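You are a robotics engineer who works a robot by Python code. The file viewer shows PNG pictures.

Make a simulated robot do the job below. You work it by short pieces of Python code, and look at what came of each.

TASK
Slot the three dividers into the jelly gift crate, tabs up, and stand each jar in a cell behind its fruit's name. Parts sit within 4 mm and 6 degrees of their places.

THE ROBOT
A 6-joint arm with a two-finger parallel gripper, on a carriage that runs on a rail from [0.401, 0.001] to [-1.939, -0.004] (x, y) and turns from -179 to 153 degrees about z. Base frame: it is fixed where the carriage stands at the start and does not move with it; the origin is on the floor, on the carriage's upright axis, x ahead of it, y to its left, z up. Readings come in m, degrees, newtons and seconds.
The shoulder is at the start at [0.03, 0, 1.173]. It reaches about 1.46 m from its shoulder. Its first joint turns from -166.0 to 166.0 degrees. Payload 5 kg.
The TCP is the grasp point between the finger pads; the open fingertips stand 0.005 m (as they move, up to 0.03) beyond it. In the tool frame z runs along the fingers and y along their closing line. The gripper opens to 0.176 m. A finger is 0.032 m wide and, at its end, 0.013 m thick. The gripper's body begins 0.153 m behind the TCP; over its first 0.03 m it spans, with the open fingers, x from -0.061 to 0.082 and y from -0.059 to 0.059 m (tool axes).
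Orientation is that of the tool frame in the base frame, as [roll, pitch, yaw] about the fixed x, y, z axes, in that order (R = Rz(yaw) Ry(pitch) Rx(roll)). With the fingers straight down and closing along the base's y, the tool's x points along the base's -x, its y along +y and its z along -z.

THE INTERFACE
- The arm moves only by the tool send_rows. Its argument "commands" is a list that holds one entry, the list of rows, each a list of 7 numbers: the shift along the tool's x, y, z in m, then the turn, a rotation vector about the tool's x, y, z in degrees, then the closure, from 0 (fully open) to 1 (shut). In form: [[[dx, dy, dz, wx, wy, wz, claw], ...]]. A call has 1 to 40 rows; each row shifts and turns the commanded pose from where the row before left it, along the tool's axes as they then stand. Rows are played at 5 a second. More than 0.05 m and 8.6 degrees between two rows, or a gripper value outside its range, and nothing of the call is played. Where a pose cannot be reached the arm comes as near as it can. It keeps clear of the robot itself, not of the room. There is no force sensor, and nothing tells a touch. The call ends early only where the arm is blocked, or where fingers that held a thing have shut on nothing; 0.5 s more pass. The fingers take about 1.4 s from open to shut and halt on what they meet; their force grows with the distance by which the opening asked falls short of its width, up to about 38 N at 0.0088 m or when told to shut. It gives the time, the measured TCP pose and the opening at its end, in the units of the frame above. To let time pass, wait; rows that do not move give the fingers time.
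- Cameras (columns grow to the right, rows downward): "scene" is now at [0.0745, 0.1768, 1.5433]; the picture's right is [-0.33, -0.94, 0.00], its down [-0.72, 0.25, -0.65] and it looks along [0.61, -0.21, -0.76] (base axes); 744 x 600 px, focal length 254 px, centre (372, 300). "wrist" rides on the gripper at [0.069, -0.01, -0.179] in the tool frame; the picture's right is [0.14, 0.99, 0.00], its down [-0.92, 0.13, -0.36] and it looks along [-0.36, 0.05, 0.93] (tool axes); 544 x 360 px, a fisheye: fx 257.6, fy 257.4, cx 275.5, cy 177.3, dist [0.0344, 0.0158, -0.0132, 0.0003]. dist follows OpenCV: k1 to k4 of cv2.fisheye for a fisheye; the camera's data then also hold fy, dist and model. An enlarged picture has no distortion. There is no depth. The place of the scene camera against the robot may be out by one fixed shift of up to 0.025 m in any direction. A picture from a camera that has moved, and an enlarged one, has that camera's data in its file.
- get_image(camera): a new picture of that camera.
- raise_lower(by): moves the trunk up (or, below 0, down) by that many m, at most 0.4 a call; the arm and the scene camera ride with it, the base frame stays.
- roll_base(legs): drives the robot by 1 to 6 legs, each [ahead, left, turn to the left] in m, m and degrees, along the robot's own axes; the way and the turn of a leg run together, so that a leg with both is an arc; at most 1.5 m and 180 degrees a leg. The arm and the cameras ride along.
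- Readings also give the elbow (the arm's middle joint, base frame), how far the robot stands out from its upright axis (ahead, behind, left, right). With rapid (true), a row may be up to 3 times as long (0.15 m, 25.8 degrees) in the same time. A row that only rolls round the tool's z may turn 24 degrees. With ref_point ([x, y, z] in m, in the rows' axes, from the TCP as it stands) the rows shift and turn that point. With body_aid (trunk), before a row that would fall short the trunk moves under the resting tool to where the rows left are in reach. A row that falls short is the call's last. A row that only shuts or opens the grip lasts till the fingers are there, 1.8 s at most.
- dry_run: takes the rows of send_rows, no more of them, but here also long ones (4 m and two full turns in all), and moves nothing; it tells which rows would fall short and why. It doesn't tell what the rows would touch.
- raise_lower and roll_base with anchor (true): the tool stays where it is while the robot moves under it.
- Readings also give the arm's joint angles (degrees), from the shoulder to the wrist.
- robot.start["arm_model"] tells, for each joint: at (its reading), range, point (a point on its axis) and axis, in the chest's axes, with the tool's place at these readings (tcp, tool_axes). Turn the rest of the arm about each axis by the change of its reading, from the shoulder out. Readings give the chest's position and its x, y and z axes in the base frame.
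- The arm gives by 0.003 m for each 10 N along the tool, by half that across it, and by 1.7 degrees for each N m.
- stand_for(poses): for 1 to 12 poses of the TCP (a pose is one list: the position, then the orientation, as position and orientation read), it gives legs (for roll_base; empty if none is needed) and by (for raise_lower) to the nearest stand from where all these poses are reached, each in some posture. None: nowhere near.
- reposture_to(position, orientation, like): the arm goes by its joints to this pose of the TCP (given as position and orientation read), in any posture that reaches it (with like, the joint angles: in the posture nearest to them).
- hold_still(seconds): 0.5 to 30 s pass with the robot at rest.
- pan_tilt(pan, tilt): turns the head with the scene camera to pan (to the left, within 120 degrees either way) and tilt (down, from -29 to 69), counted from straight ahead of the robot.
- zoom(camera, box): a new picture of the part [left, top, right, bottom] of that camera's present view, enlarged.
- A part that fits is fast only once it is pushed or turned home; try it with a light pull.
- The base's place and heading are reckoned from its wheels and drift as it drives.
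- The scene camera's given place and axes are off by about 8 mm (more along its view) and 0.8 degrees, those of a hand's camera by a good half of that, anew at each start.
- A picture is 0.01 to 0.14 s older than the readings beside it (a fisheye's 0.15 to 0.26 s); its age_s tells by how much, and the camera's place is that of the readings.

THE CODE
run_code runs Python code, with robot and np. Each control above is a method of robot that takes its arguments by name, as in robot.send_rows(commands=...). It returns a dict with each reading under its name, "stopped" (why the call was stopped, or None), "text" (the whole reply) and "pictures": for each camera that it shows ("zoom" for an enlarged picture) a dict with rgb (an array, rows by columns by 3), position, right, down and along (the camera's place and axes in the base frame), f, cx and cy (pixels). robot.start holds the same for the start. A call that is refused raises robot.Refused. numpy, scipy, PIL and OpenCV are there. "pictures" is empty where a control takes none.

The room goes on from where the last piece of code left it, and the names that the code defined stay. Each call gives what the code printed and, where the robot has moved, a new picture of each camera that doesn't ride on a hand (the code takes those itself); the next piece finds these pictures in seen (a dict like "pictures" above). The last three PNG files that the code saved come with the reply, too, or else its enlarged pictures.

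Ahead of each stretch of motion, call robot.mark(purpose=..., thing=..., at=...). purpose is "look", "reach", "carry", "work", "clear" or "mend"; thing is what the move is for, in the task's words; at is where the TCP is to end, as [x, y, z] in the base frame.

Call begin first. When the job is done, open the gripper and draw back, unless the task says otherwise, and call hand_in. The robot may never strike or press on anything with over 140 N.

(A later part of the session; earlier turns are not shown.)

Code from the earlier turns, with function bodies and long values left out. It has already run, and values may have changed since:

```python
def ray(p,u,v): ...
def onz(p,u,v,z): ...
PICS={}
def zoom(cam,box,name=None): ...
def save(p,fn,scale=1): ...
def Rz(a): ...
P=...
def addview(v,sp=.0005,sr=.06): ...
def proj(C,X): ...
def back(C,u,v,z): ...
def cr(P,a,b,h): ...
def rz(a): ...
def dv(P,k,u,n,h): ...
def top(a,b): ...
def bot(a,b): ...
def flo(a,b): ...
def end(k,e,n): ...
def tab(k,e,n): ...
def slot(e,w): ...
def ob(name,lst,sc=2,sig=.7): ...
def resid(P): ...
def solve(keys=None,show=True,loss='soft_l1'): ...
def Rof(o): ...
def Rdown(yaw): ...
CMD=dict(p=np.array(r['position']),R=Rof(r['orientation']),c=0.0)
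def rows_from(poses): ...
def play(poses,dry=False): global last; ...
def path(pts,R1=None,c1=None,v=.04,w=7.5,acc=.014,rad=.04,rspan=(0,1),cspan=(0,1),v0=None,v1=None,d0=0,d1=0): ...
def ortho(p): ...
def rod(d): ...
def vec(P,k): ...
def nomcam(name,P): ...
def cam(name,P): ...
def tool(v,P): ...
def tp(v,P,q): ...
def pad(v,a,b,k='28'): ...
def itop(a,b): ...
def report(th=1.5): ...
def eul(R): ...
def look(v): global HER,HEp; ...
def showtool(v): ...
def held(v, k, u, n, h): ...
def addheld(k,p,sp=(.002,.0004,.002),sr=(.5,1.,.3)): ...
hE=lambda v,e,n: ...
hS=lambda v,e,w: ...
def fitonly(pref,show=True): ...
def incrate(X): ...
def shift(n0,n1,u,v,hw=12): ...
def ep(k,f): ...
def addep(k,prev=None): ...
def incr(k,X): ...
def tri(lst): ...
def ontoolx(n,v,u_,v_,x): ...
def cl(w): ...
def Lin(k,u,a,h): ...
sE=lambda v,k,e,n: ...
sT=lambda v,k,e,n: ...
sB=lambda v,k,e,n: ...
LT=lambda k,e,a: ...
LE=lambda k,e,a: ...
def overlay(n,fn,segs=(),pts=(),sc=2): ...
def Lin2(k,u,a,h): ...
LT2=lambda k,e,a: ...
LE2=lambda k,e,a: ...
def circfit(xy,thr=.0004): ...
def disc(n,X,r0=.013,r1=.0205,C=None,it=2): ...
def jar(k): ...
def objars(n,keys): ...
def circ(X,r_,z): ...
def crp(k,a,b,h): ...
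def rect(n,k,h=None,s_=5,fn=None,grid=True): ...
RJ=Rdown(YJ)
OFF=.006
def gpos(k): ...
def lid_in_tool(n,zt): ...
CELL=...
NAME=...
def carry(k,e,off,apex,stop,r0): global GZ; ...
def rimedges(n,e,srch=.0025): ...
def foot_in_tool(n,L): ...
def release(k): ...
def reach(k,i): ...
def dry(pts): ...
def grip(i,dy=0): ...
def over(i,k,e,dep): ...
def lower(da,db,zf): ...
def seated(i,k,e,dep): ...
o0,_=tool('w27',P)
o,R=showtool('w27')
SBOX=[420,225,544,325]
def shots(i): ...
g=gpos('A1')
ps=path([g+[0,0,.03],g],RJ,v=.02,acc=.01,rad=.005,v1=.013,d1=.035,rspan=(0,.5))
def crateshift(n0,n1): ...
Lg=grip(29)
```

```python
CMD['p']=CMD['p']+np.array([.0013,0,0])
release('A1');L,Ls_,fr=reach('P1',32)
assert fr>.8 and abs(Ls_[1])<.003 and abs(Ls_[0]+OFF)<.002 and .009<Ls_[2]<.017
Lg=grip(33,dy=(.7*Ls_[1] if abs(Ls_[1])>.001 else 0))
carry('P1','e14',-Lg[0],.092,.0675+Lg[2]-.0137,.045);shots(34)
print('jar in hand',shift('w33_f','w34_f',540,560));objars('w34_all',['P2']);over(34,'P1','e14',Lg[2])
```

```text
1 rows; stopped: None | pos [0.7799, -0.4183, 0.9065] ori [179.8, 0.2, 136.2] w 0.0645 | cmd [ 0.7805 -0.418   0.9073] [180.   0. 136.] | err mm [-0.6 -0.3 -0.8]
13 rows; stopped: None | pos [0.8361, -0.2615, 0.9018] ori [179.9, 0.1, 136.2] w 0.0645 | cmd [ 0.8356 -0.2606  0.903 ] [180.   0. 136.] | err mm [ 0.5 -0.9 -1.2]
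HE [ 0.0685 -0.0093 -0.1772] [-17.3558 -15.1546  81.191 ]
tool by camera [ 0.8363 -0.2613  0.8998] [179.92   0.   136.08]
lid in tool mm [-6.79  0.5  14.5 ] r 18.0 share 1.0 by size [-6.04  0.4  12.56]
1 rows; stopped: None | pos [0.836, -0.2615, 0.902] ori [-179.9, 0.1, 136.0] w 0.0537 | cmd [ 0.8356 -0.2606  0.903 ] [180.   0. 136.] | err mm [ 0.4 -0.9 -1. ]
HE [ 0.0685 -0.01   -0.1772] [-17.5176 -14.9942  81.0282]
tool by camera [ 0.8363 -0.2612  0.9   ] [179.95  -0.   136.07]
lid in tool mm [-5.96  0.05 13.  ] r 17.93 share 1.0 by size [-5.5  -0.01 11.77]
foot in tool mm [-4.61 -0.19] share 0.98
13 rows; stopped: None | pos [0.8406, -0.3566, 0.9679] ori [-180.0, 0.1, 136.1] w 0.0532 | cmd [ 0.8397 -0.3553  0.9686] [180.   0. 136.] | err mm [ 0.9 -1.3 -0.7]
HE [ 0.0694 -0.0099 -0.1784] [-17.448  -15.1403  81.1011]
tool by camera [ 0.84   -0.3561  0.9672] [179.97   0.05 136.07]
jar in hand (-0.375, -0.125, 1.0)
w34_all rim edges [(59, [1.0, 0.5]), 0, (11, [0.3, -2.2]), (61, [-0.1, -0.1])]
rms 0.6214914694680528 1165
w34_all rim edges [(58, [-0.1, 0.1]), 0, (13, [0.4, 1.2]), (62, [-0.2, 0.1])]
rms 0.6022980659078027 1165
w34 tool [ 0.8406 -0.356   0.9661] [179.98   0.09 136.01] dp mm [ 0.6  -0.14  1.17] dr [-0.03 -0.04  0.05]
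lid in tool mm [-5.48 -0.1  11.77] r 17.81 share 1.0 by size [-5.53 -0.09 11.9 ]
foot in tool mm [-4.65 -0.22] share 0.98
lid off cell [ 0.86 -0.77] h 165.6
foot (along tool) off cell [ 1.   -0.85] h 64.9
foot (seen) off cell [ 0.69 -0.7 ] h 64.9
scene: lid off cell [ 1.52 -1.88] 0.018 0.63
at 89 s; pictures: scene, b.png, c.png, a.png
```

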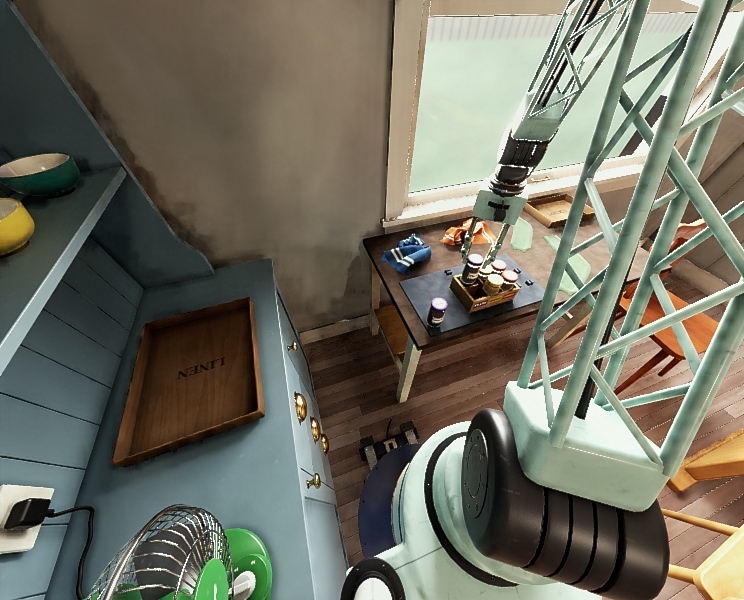

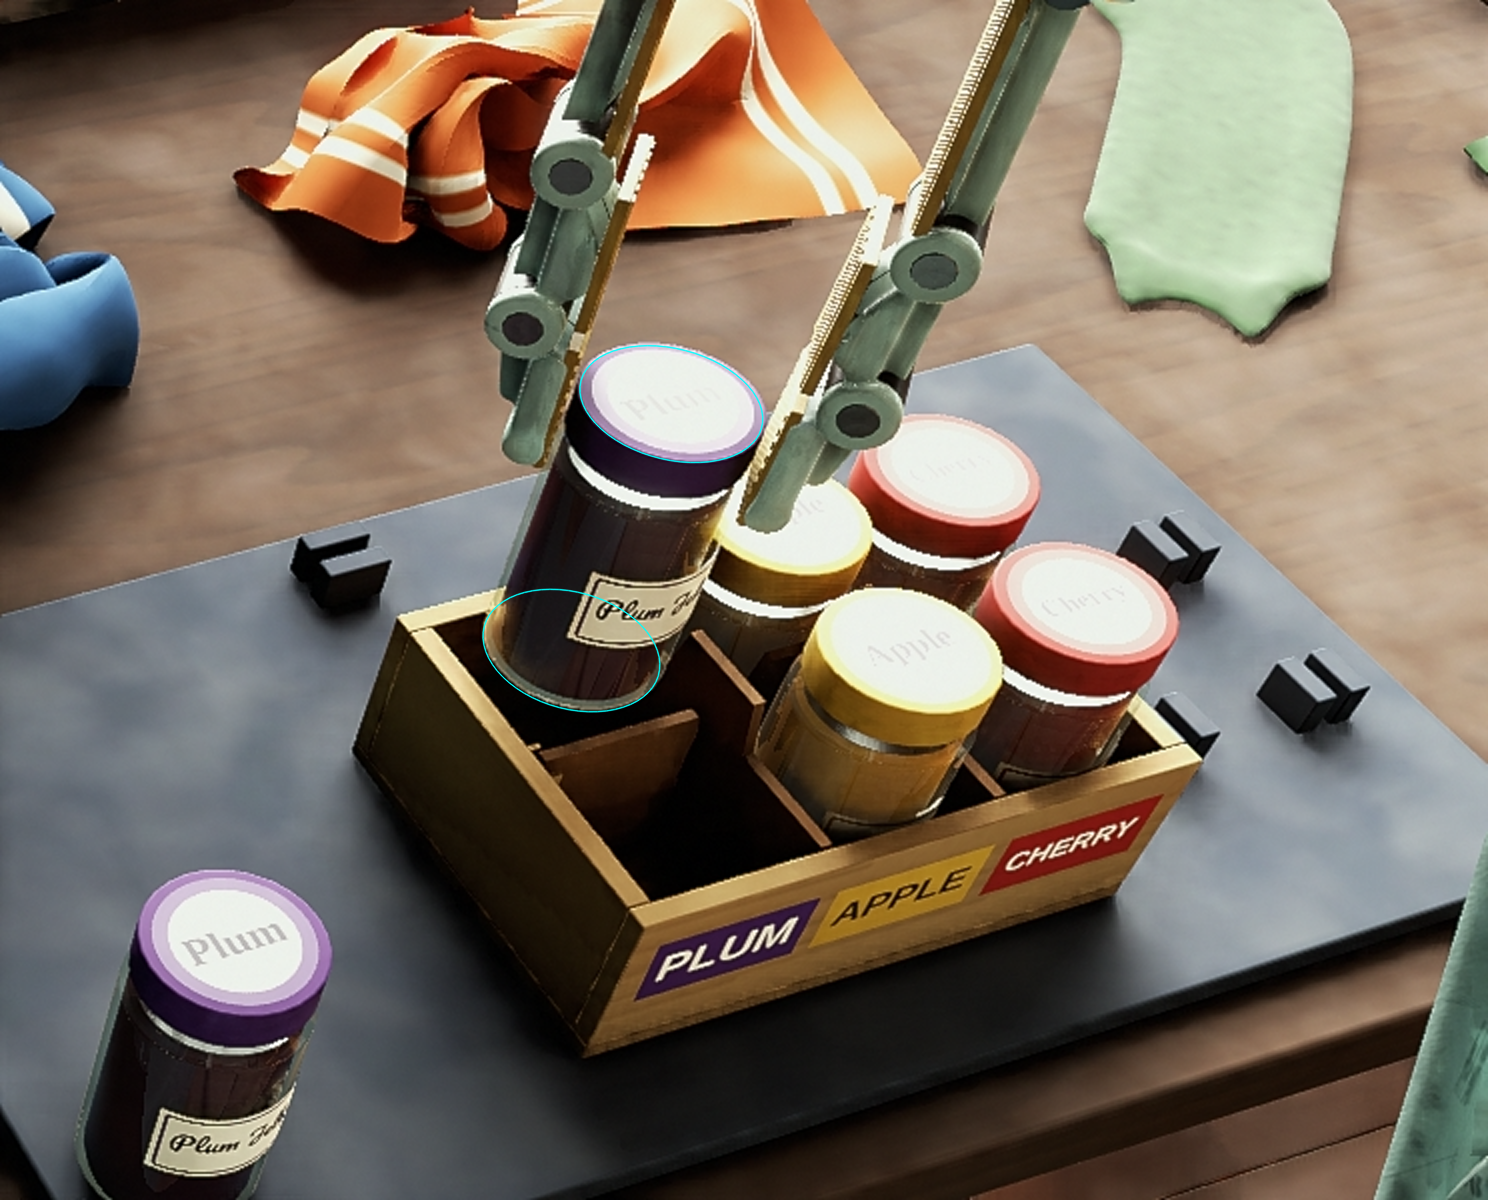

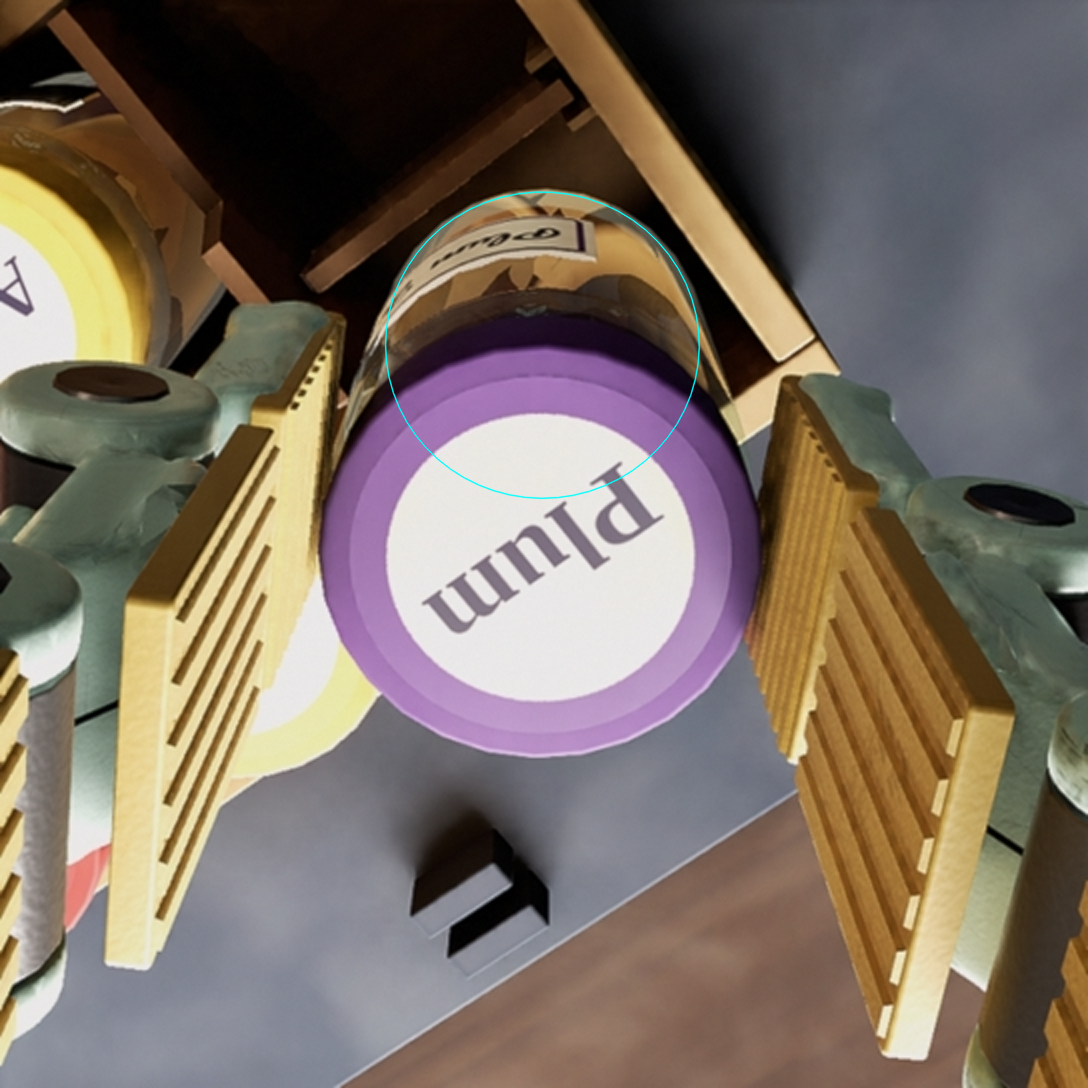

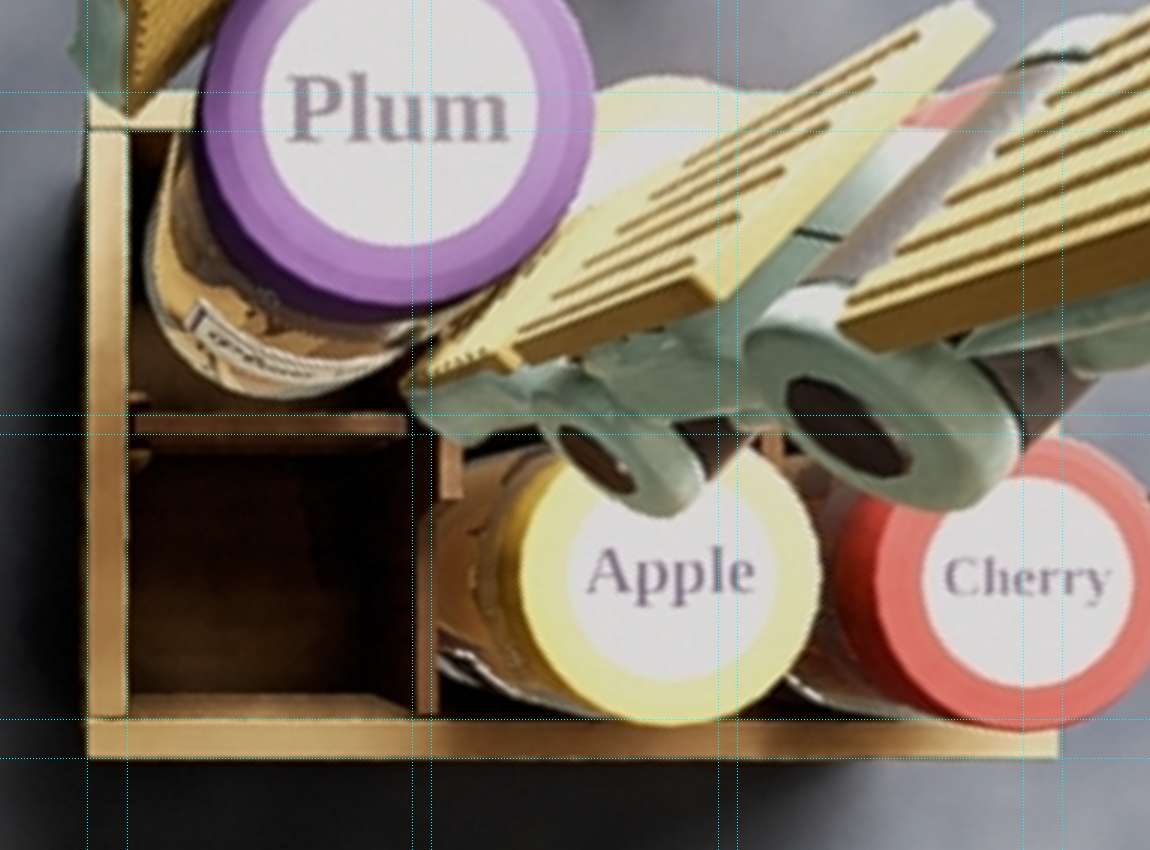

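```python
lower(-.4,.8,.9088+Lg[2]-.0137);shots(35);objars('w35_all',['P2']);seated(35,'P1','e14',Lg[2])
g=gpos('P2');print(dry([CMD['p']+[0,0,.055],g+[0,0,.06],g]))
```

```text
10 rows; stopped: None | pos [0.8394, -0.3556, 0.9063] ori [180.0, 0.2, 135.9] w 0.0532 | cmd [ 0.8393 -0.3545  0.9069] [180.   0. 136.] | err mm [ 0.1 -1.1 -0.6]
HE [ 0.0678 -0.01   -0.1797] [-17.3754 -15.165   80.8772]
tool by camera [ 0.8398 -0.3563  0.9069] [-179.93    0.14  136.08]
w35_all rim edges [(54, [0.6, 0.2]), 0, (30, [0.4, 0.3]), (38, [-1.7, -1.7])]
rms 0.6067777906117302 1183
w35 tool [ 0.8401 -0.3548  0.9057] [-179.95    0.12  136.01] dp mm [ 1.41 -1.    0.82] dr [ 0.02 -0.01  0.08]
lid in tool mm [-5.48 -0.1  11.77] r 17.81 share 1.0 by size [-5.52 -0.09 11.88]
lid off cell [0.31 0.38] top 105.2
jar in hand (0.0, 0.0, 1.0)
crate px shift [(-0.125, 0.125, 0.96), (0.0, 0.125, 1.0), (0.0, 0.125, 1.0), (0.0, 0.0, 0.99)] ref (0.0, 0.125, 1.0)
every row is in reach
at 91 s; pictures: scene, a.png, c.png
```

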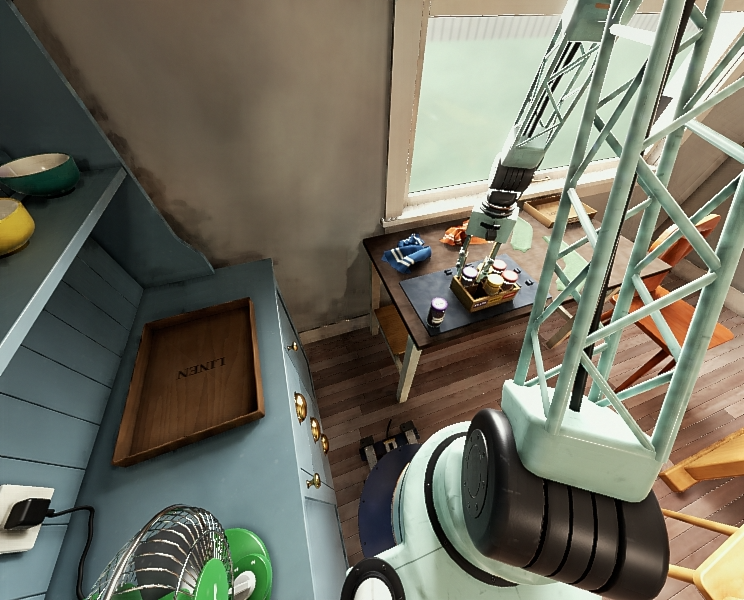

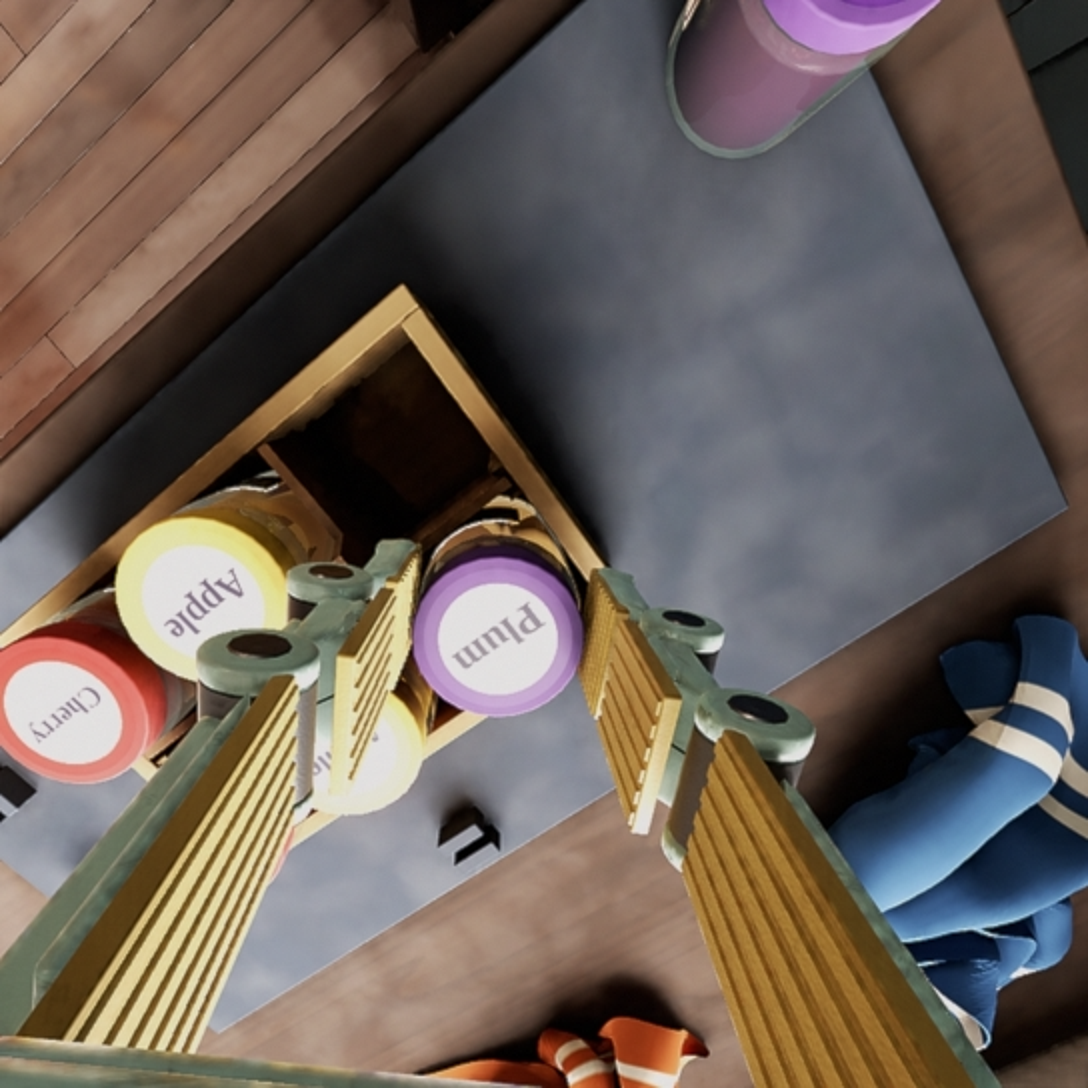

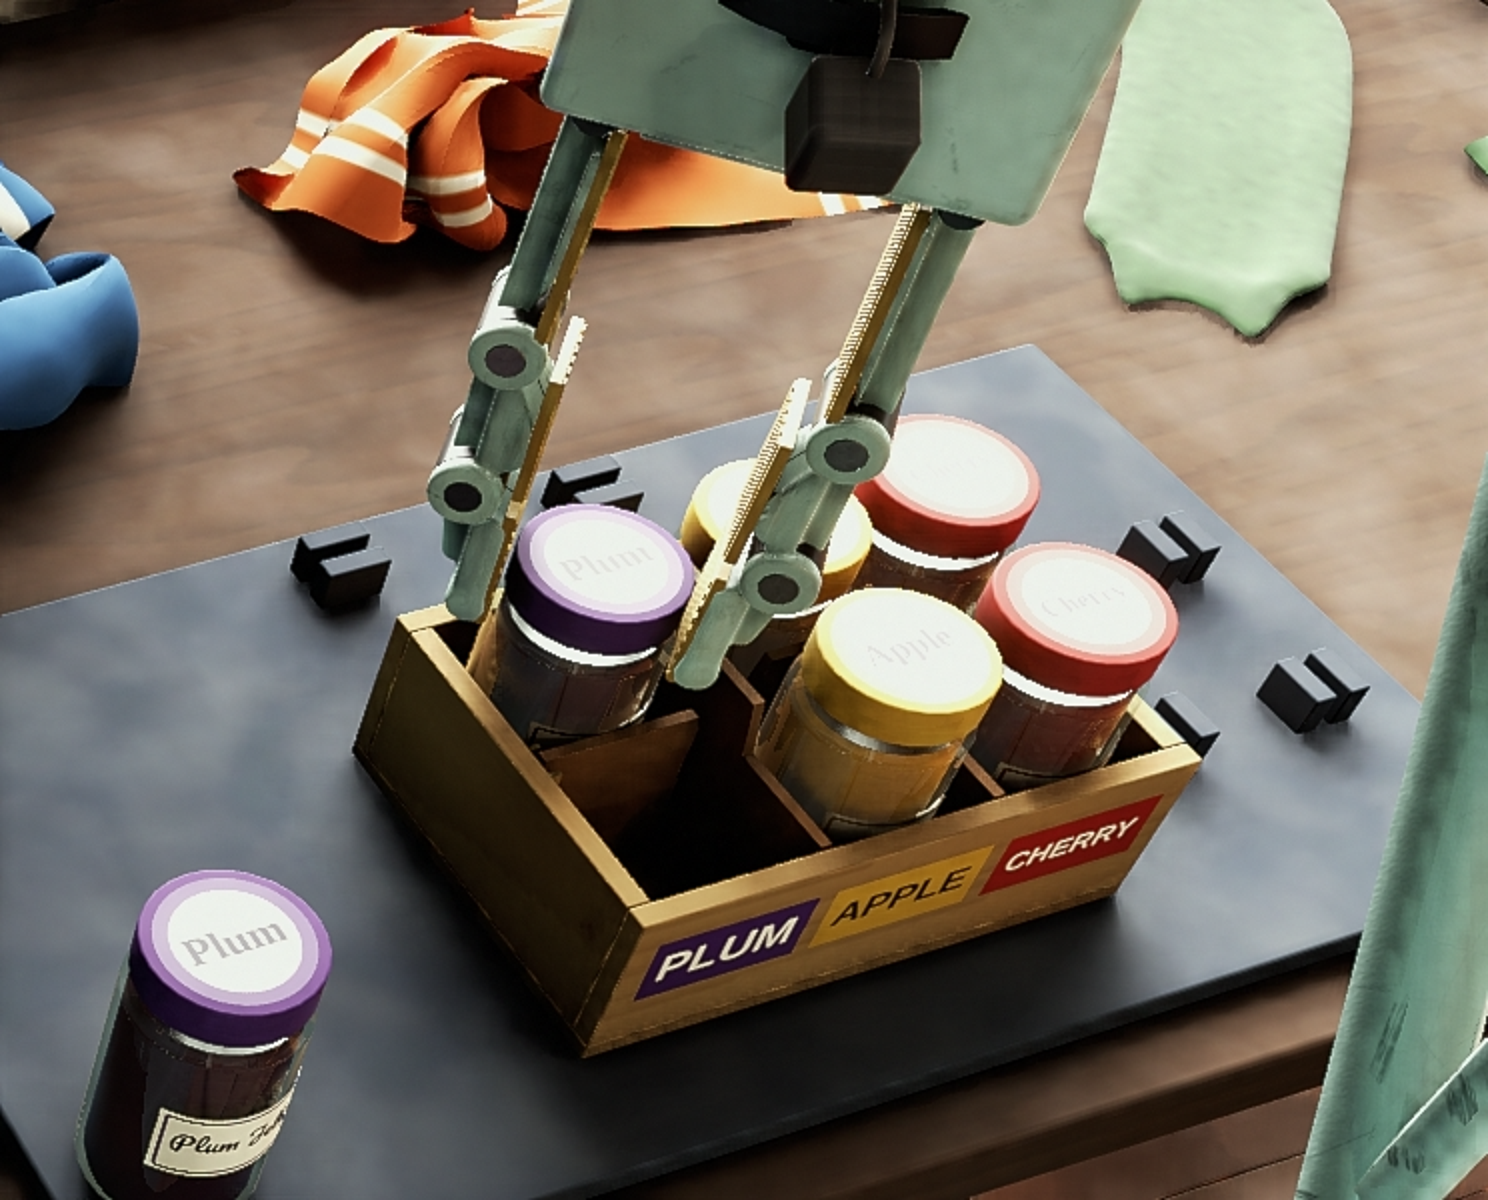

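```python
ZG=.904
release('P1');L,Ls_,fr=reach('P2',36)
assert fr>.8 and abs(Ls_[1])<.003 and abs(Ls_[0]+OFF)<.002 and .009<Ls_[2]<.017
Lg=grip(37,dy=(.7*Ls_[1] if abs(Ls_[1])>.001 else 0))
carry('P2','e14',-Lg[0],.094,.0675+Lg[2]-.0137,.08);shots(38)
print('jar in hand',shift('w37_f','w38_f',540,560));over(38,'P2','e14',Lg[2])
```

```text
1 rows; stopped: None | pos [0.839, -0.3558, 0.9054] ori [180.0, 0.2, 135.9] w 0.0643 | cmd [ 0.8393 -0.3545  0.9069] [180.   0. 136.] | err mm [-0.3 -1.3 -1.5]
14 rows; stopped: None | pos [0.7475, -0.1854, 0.9027] ori [180.0, 0.2, 135.9] w 0.0643 | cmd [ 0.7492 -0.1841  0.904 ] [180.   0. 136.] | err mm [-1.7 -1.3 -1.3]
HE [ 0.066  -0.0093 -0.179 ] [-17.3417 -15.0446  80.9905]
tool by camera [ 0.7496 -0.1865  0.9024] [-180.      0.03  135.99]
lid in tool mm [-6.93  1.11 14.5 ] r 18.0 share 1.0 by size [-6.19  1.   12.59]
2 rows; stopped: None | pos [0.7481, -0.1848, 0.9033] ori [-179.9, 0.2, 135.9] w 0.0532 | cmd [ 0.7497 -0.1836  0.904 ] [180.   0. 136.] | err mm [-1.6 -1.2 -0.7]
HE [ 0.0681 -0.0086 -0.1779] [-17.4076 -15.1597  80.8481]
tool by camera [ 0.7494 -0.1842  0.9021] [-179.85    0.16  136.11]
lid in tool mm [-6.03 -0.1  13.  ] r 17.8 share 1.0 by size [-6.12 -0.09 13.22]
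foot in tool mm [-5.34 -0.39] share 1.0
14 rows; stopped: None | pos [0.7782, -0.357, 0.9704] ori [180.0, 0.2, 135.9] w 0.0532 | cmd [ 0.7785 -0.3558  0.971 ] [180.   0. 136.] | err mm [-0.3 -1.2 -0.6]
HE [ 0.0679 -0.0096 -0.1788] [-17.4564 -15.033   80.8595]
tool by camera [ 0.779  -0.3569  0.97  ] [179.94   0.1  136.13]
jar in hand (0.125, 0.0, 1.0)
w38_all rim edges [(14, [0.1, -0.7]), 0, (18, [1.1, 1.0]), (31, [-0.5, -0.6])]
rms 0.6217104587147185 1225
w38_all rim edges [(11, [0.5, -0.3]), 0, (18, [-0.0, 0.0]), (33, [-0.0, 0.0])]
rms 0.6218026370139825 1225
w38 tool [ 0.7789 -0.3565  0.9689] [179.93   0.05 136.01] dp mm [ 0.37 -0.55  0.92] dr [ 0.05 -0.02  0.12]
lid in tool mm [-6.12 -0.07 13.22] r 17.81 share 1.0 by size [-6.15 -0.06 13.29]
foot in tool mm [-5.4 -0.4] share 1.0
lid off cell [ 0.44 -0.72] h 167.0
foot (along tool) off cell [ 0.59 -0.69] h 66.3
foot (seen) off cell [ 0.2  -0.76] h 66.3
scene: lid off cell [ 1.2  -1.44] 0.018 0.92
at 98 s; pictures: scene, b.png, c.png, a.png
```

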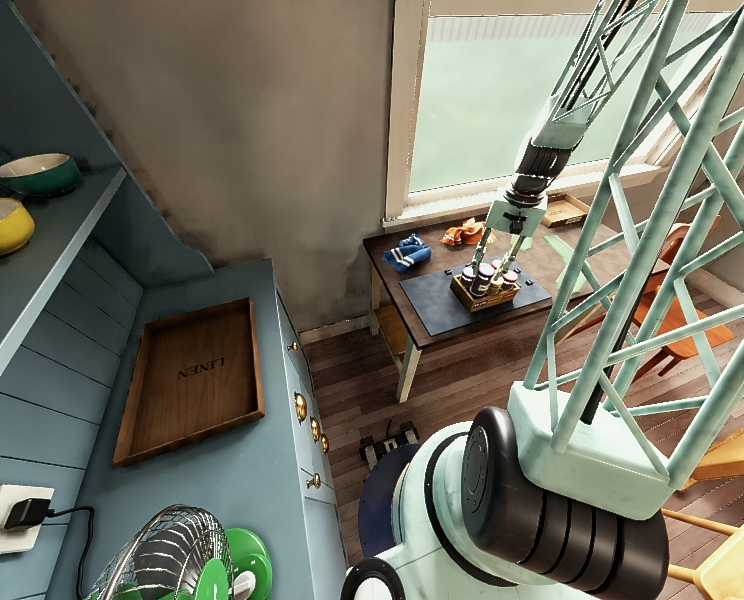

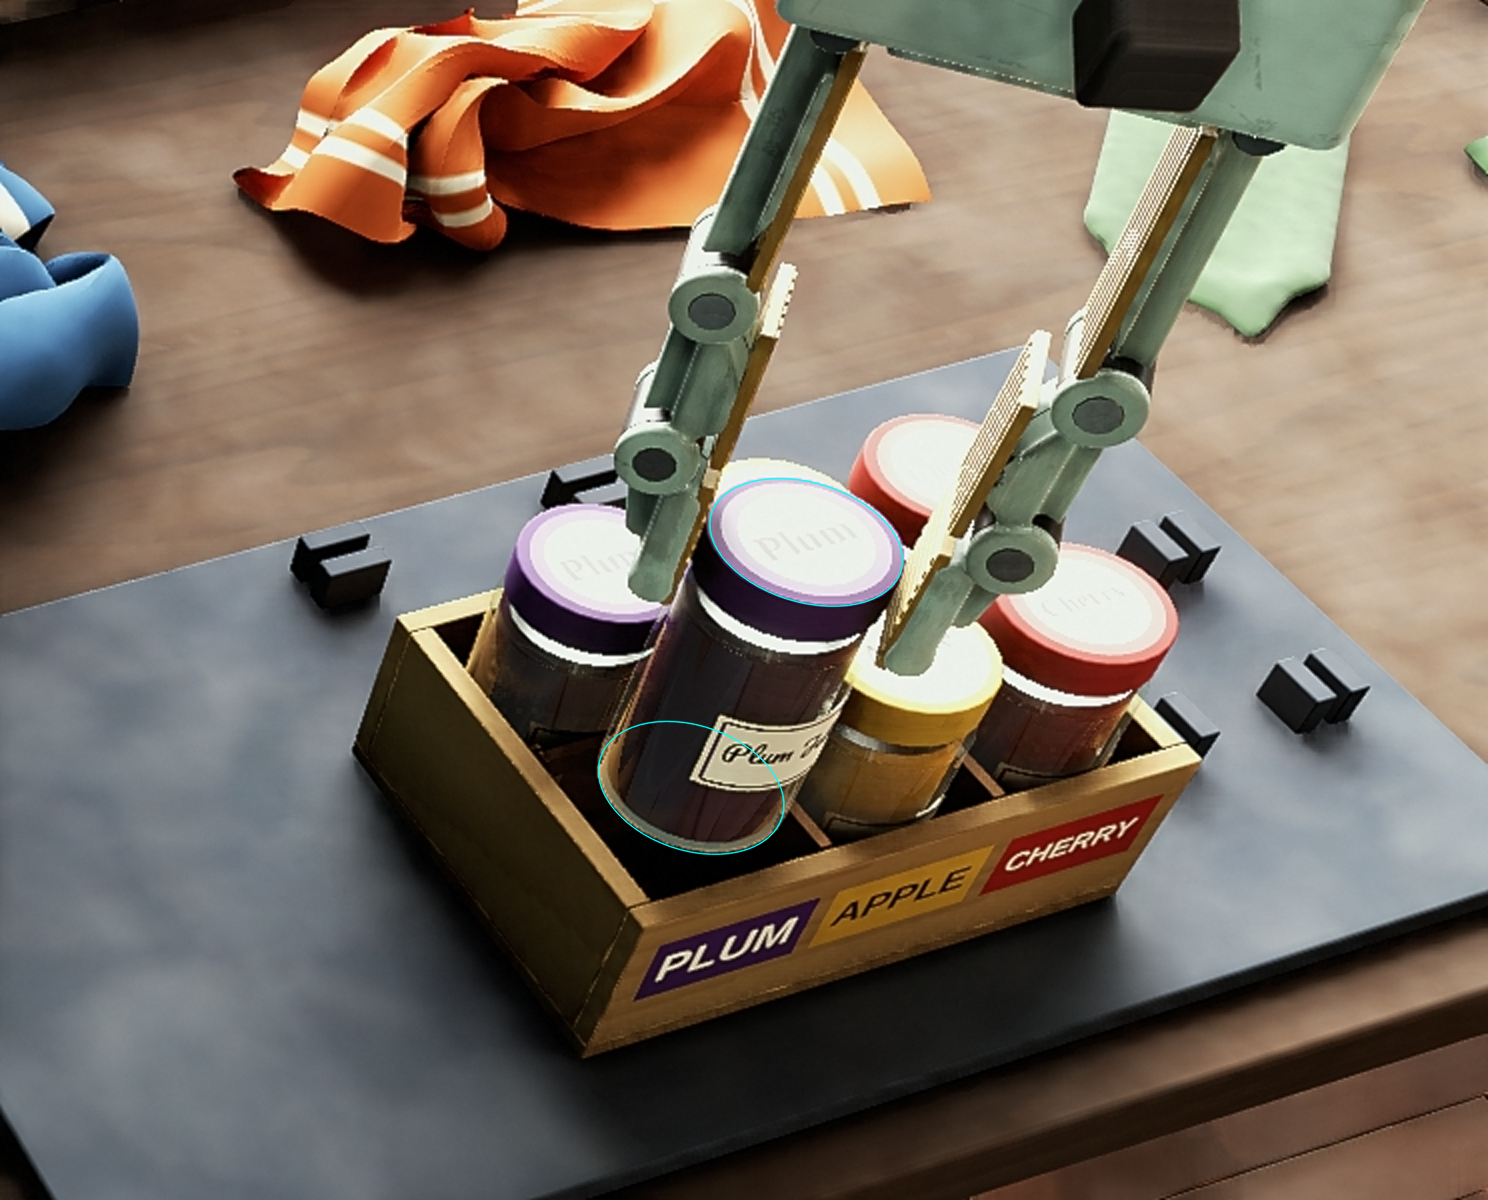

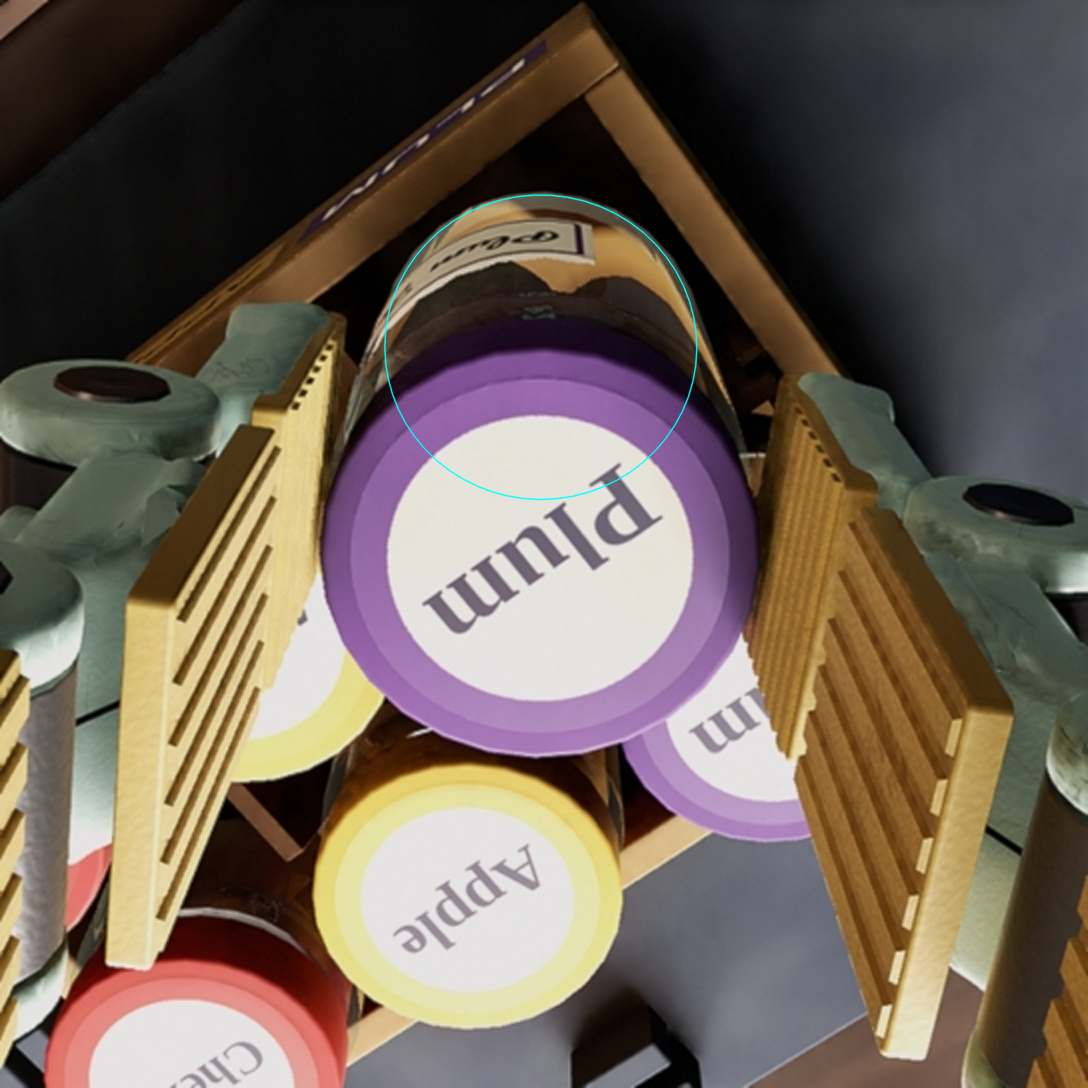

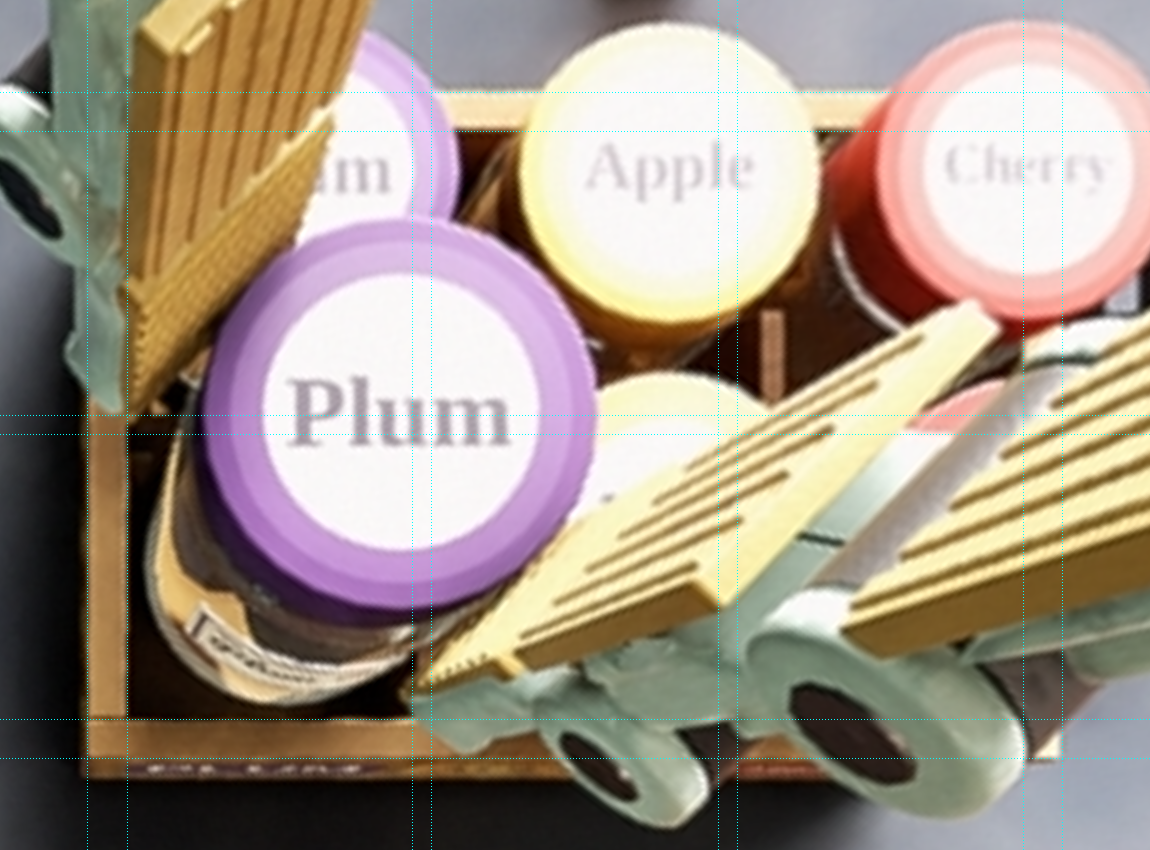

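```python
lower(-.2,.8,.9088+Lg[2]-.0137);shots(39);seated(39,'P2','e14',Lg[2])
```

```text
10 rows; stopped: None | pos [0.7771, -0.3555, 0.908] ori [180.0, 0.1, 135.9] w 0.0532 | cmd [ 0.7783 -0.355   0.9083] [180.   0. 136.] | err mm [-1.2 -0.5 -0.3]
HE [ 0.0677 -0.0088 -0.1785] [-17.331  -15.1924  80.9531]
tool by camera [ 0.7782 -0.3555  0.9073] [-179.9     0.03  136.  ]
w39_all rim edges [(18, [-0.4, -0.3]), 0, (10, [0.1, 0.1]), 0]
rms 0.6245516625988523 1241
w39 tool [ 0.7779 -0.3556  0.9076] [-179.89    0.03  136.  ] dp mm [-0.21 -0.14 -0.41] dr [-0.   -0.01 -0.  ]
lid in tool mm [-6.12 -0.07 13.22] r 17.81 share 1.0 by size [-6.17 -0.06 13.35]
lid off cell [-0.64  0.17] top 105.7
jar in hand (0.0, 0.0, 1.0)
crate px shift [(-0.125, 0.125, 0.95), (0.0, 0.125, 1.0), (0.0, 0.125, 0.99), (0.0, 0.125, 0.99)] ref (-0.125, 0.25, 1.0)
at 101 s; pictures: scene, a.png, c.png
```

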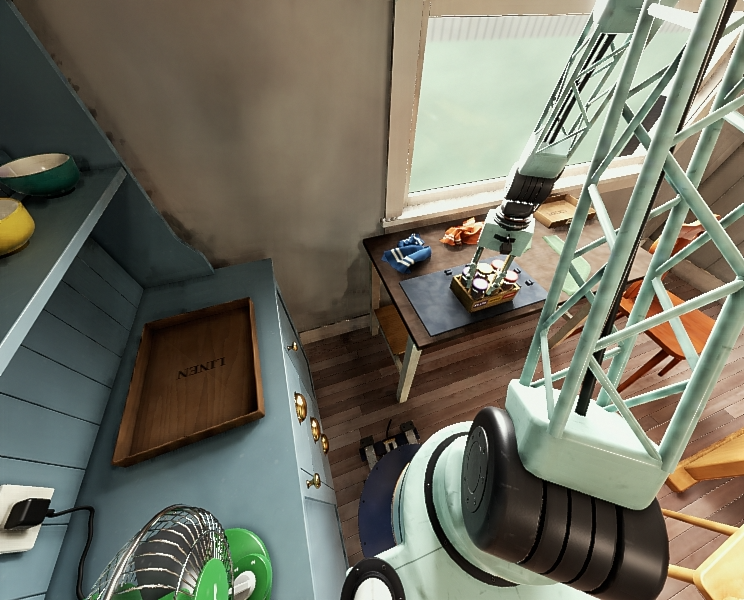

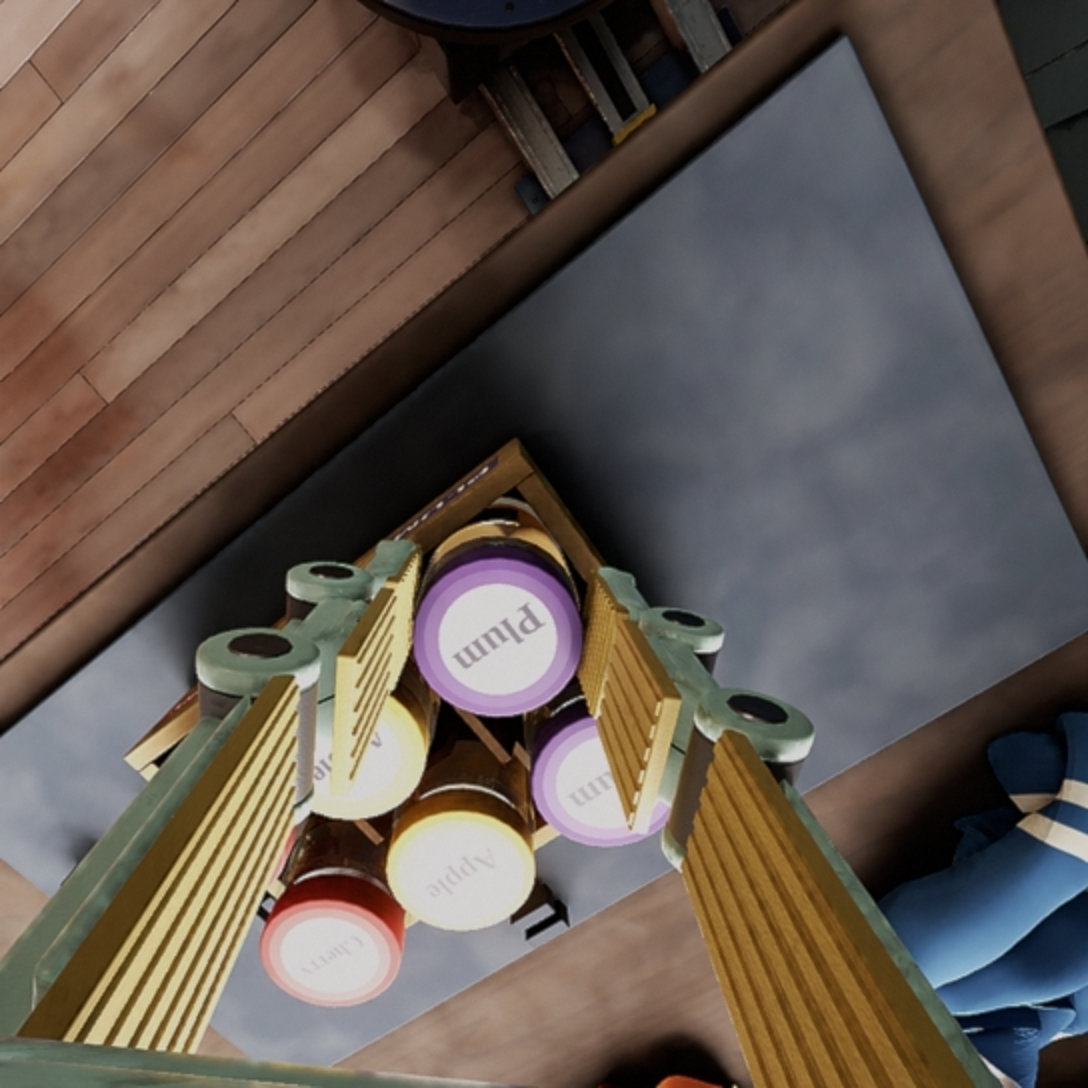

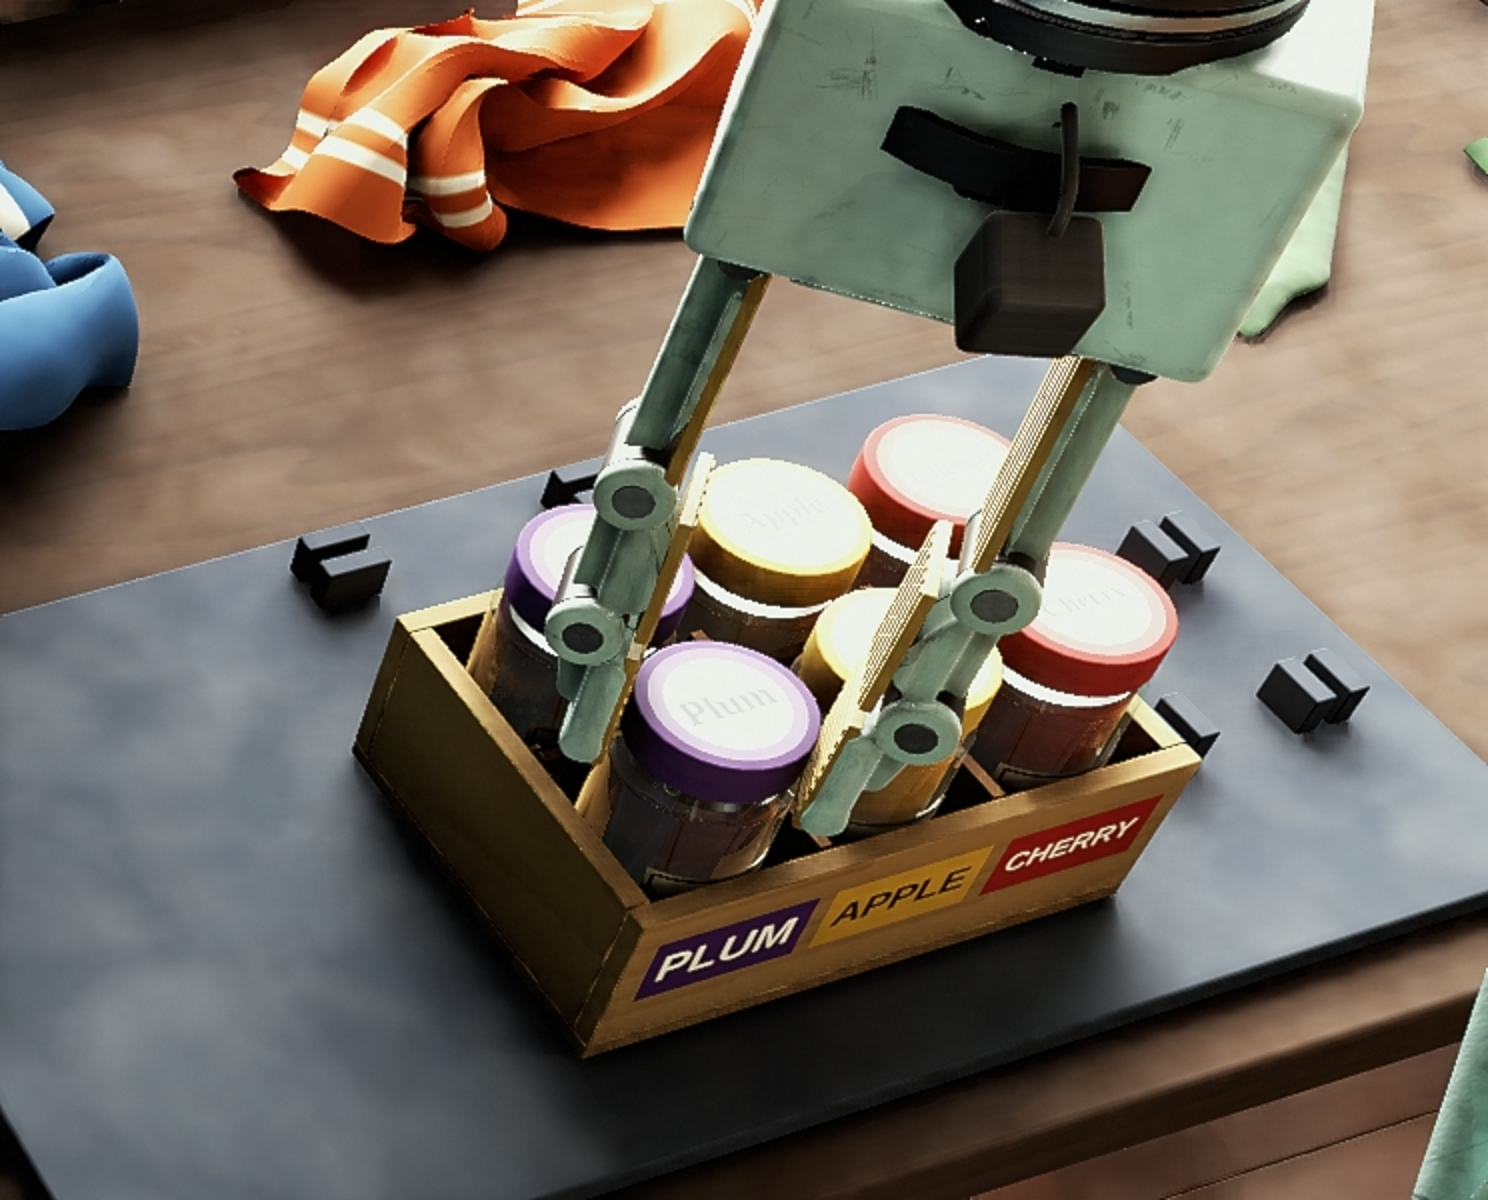

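```python
release('P2');p0=CMD['p'].copy()
robot.mark(purpose='clear',thing='jelly gift crate',at=[.78,-.42,1.10])
ps=path([p0+[0,0,.07],[.78,-.42,1.10]],RJ,0.,v=.035,acc=.01,rad=.035,v0=.016,d0=.025,cspan=(.2,.9))
play(ps+[ps[-1]]*2);shots(40)
zoom('wrist',[175,55,385,255],'w40_c')
for _ in range(2):
    rimedges('w40_c','e14');rimedges('s40_f','e14');addview('s40',.004,.06);fitonly(['w40','s40'],False)
NOM={'C1':(30.5,-61.1),'C2':(-30.5,-61.1),'A2':(30.5,0),'A1':(-30.5,0),'P1':(30.5,61.1),'P2':(-30.5,61.1)}
for k in CELL:
    X0=crp('e14',*CELL[k],.1065);l=[]
    for n in('w40_c','s40_f'):
        X,r_,fr=disc(n,X0);l.append((n,*(proj(cam(n,P),X)[0]*2)))
    X,e=tri(l);Y=incr('e14',X);print(NAME[k],'off nominal mm',(Y[:2]-NOM[k]).round(1),'top',Y[2].round(1),e[0])
save(PICS['w40_c'],'a.png',2);rect('w40_c','e14',h=P['H']+P['Ht'],fn='b.png');save(PICS['s40_f'],'c.png',2)
```

```text
1 rows; stopped: None | pos [0.7771, -0.3555, 0.908] ori [180.0, 0.1, 135.9] w 0.0653 | cmd [ 0.7783 -0.355   0.9083] [180.   0. 136.] | err mm [-1.2 -0.5 -0.3]
12 rows; stopped: None | pos [0.7783, -0.4202, 1.0981] ori [179.9, 0.0, 136.1] w 0.1759 | cmd [ 0.78 -0.42  1.1 ] [180.   0. 136.] | err mm [-1.7 -0.2 -1.9]
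HE [ 0.0682 -0.0098 -0.179 ] [-17.45   -15.1461  81.0572]
tool by camera [ 0.7787 -0.4205  1.098 ] [179.88  -0.04 136.12]
w40_c rim edges [(37, [1.5, 1.8]), (30, [1.0, 1.2]), (41, [-1.9, -1.7]), (63, [-1.8, -1.3])]
s40_f rim edges [(38, [0.1, 0.6]), 0, (15, [-0.6, -0.6]), (61, [0.1, 0.2])]
rms 0.6205728517474625 1273
w40_c rim edges [(34, [0.2, 0.1]), (30, [-0.0, -0.0]), (42, [0.1, 0.0]), (63, [-0.2, 0.1])]
s40_f rim edges [(37, [-0.1, 0.2]), (11, [0.6, 0.6]), (16, [0.1, -0.1]), (62, [-0.0, 0.1])]
rms 0.6217409893190778 1275
first cherry jar off nominal mm [-0.2 -0.5] top 106.2 0.13
second cherry jar off nominal mm [-0.3 -0.5] top 106.1 0.1
first apple jar off nominal mm [-0.7 -0.6] top 107.0 0.18
second apple jar off nominal mm [ 0.3 -1.1] top 106.4 0.31
first plum jar off nominal mm [-0.2 -0.2] top 106.4 0.11
second plum jar off nominal mm [-0.6  0.2] top 106.5 0.08
at 104 s; pictures: scene, a.png, b.png, c.png
```

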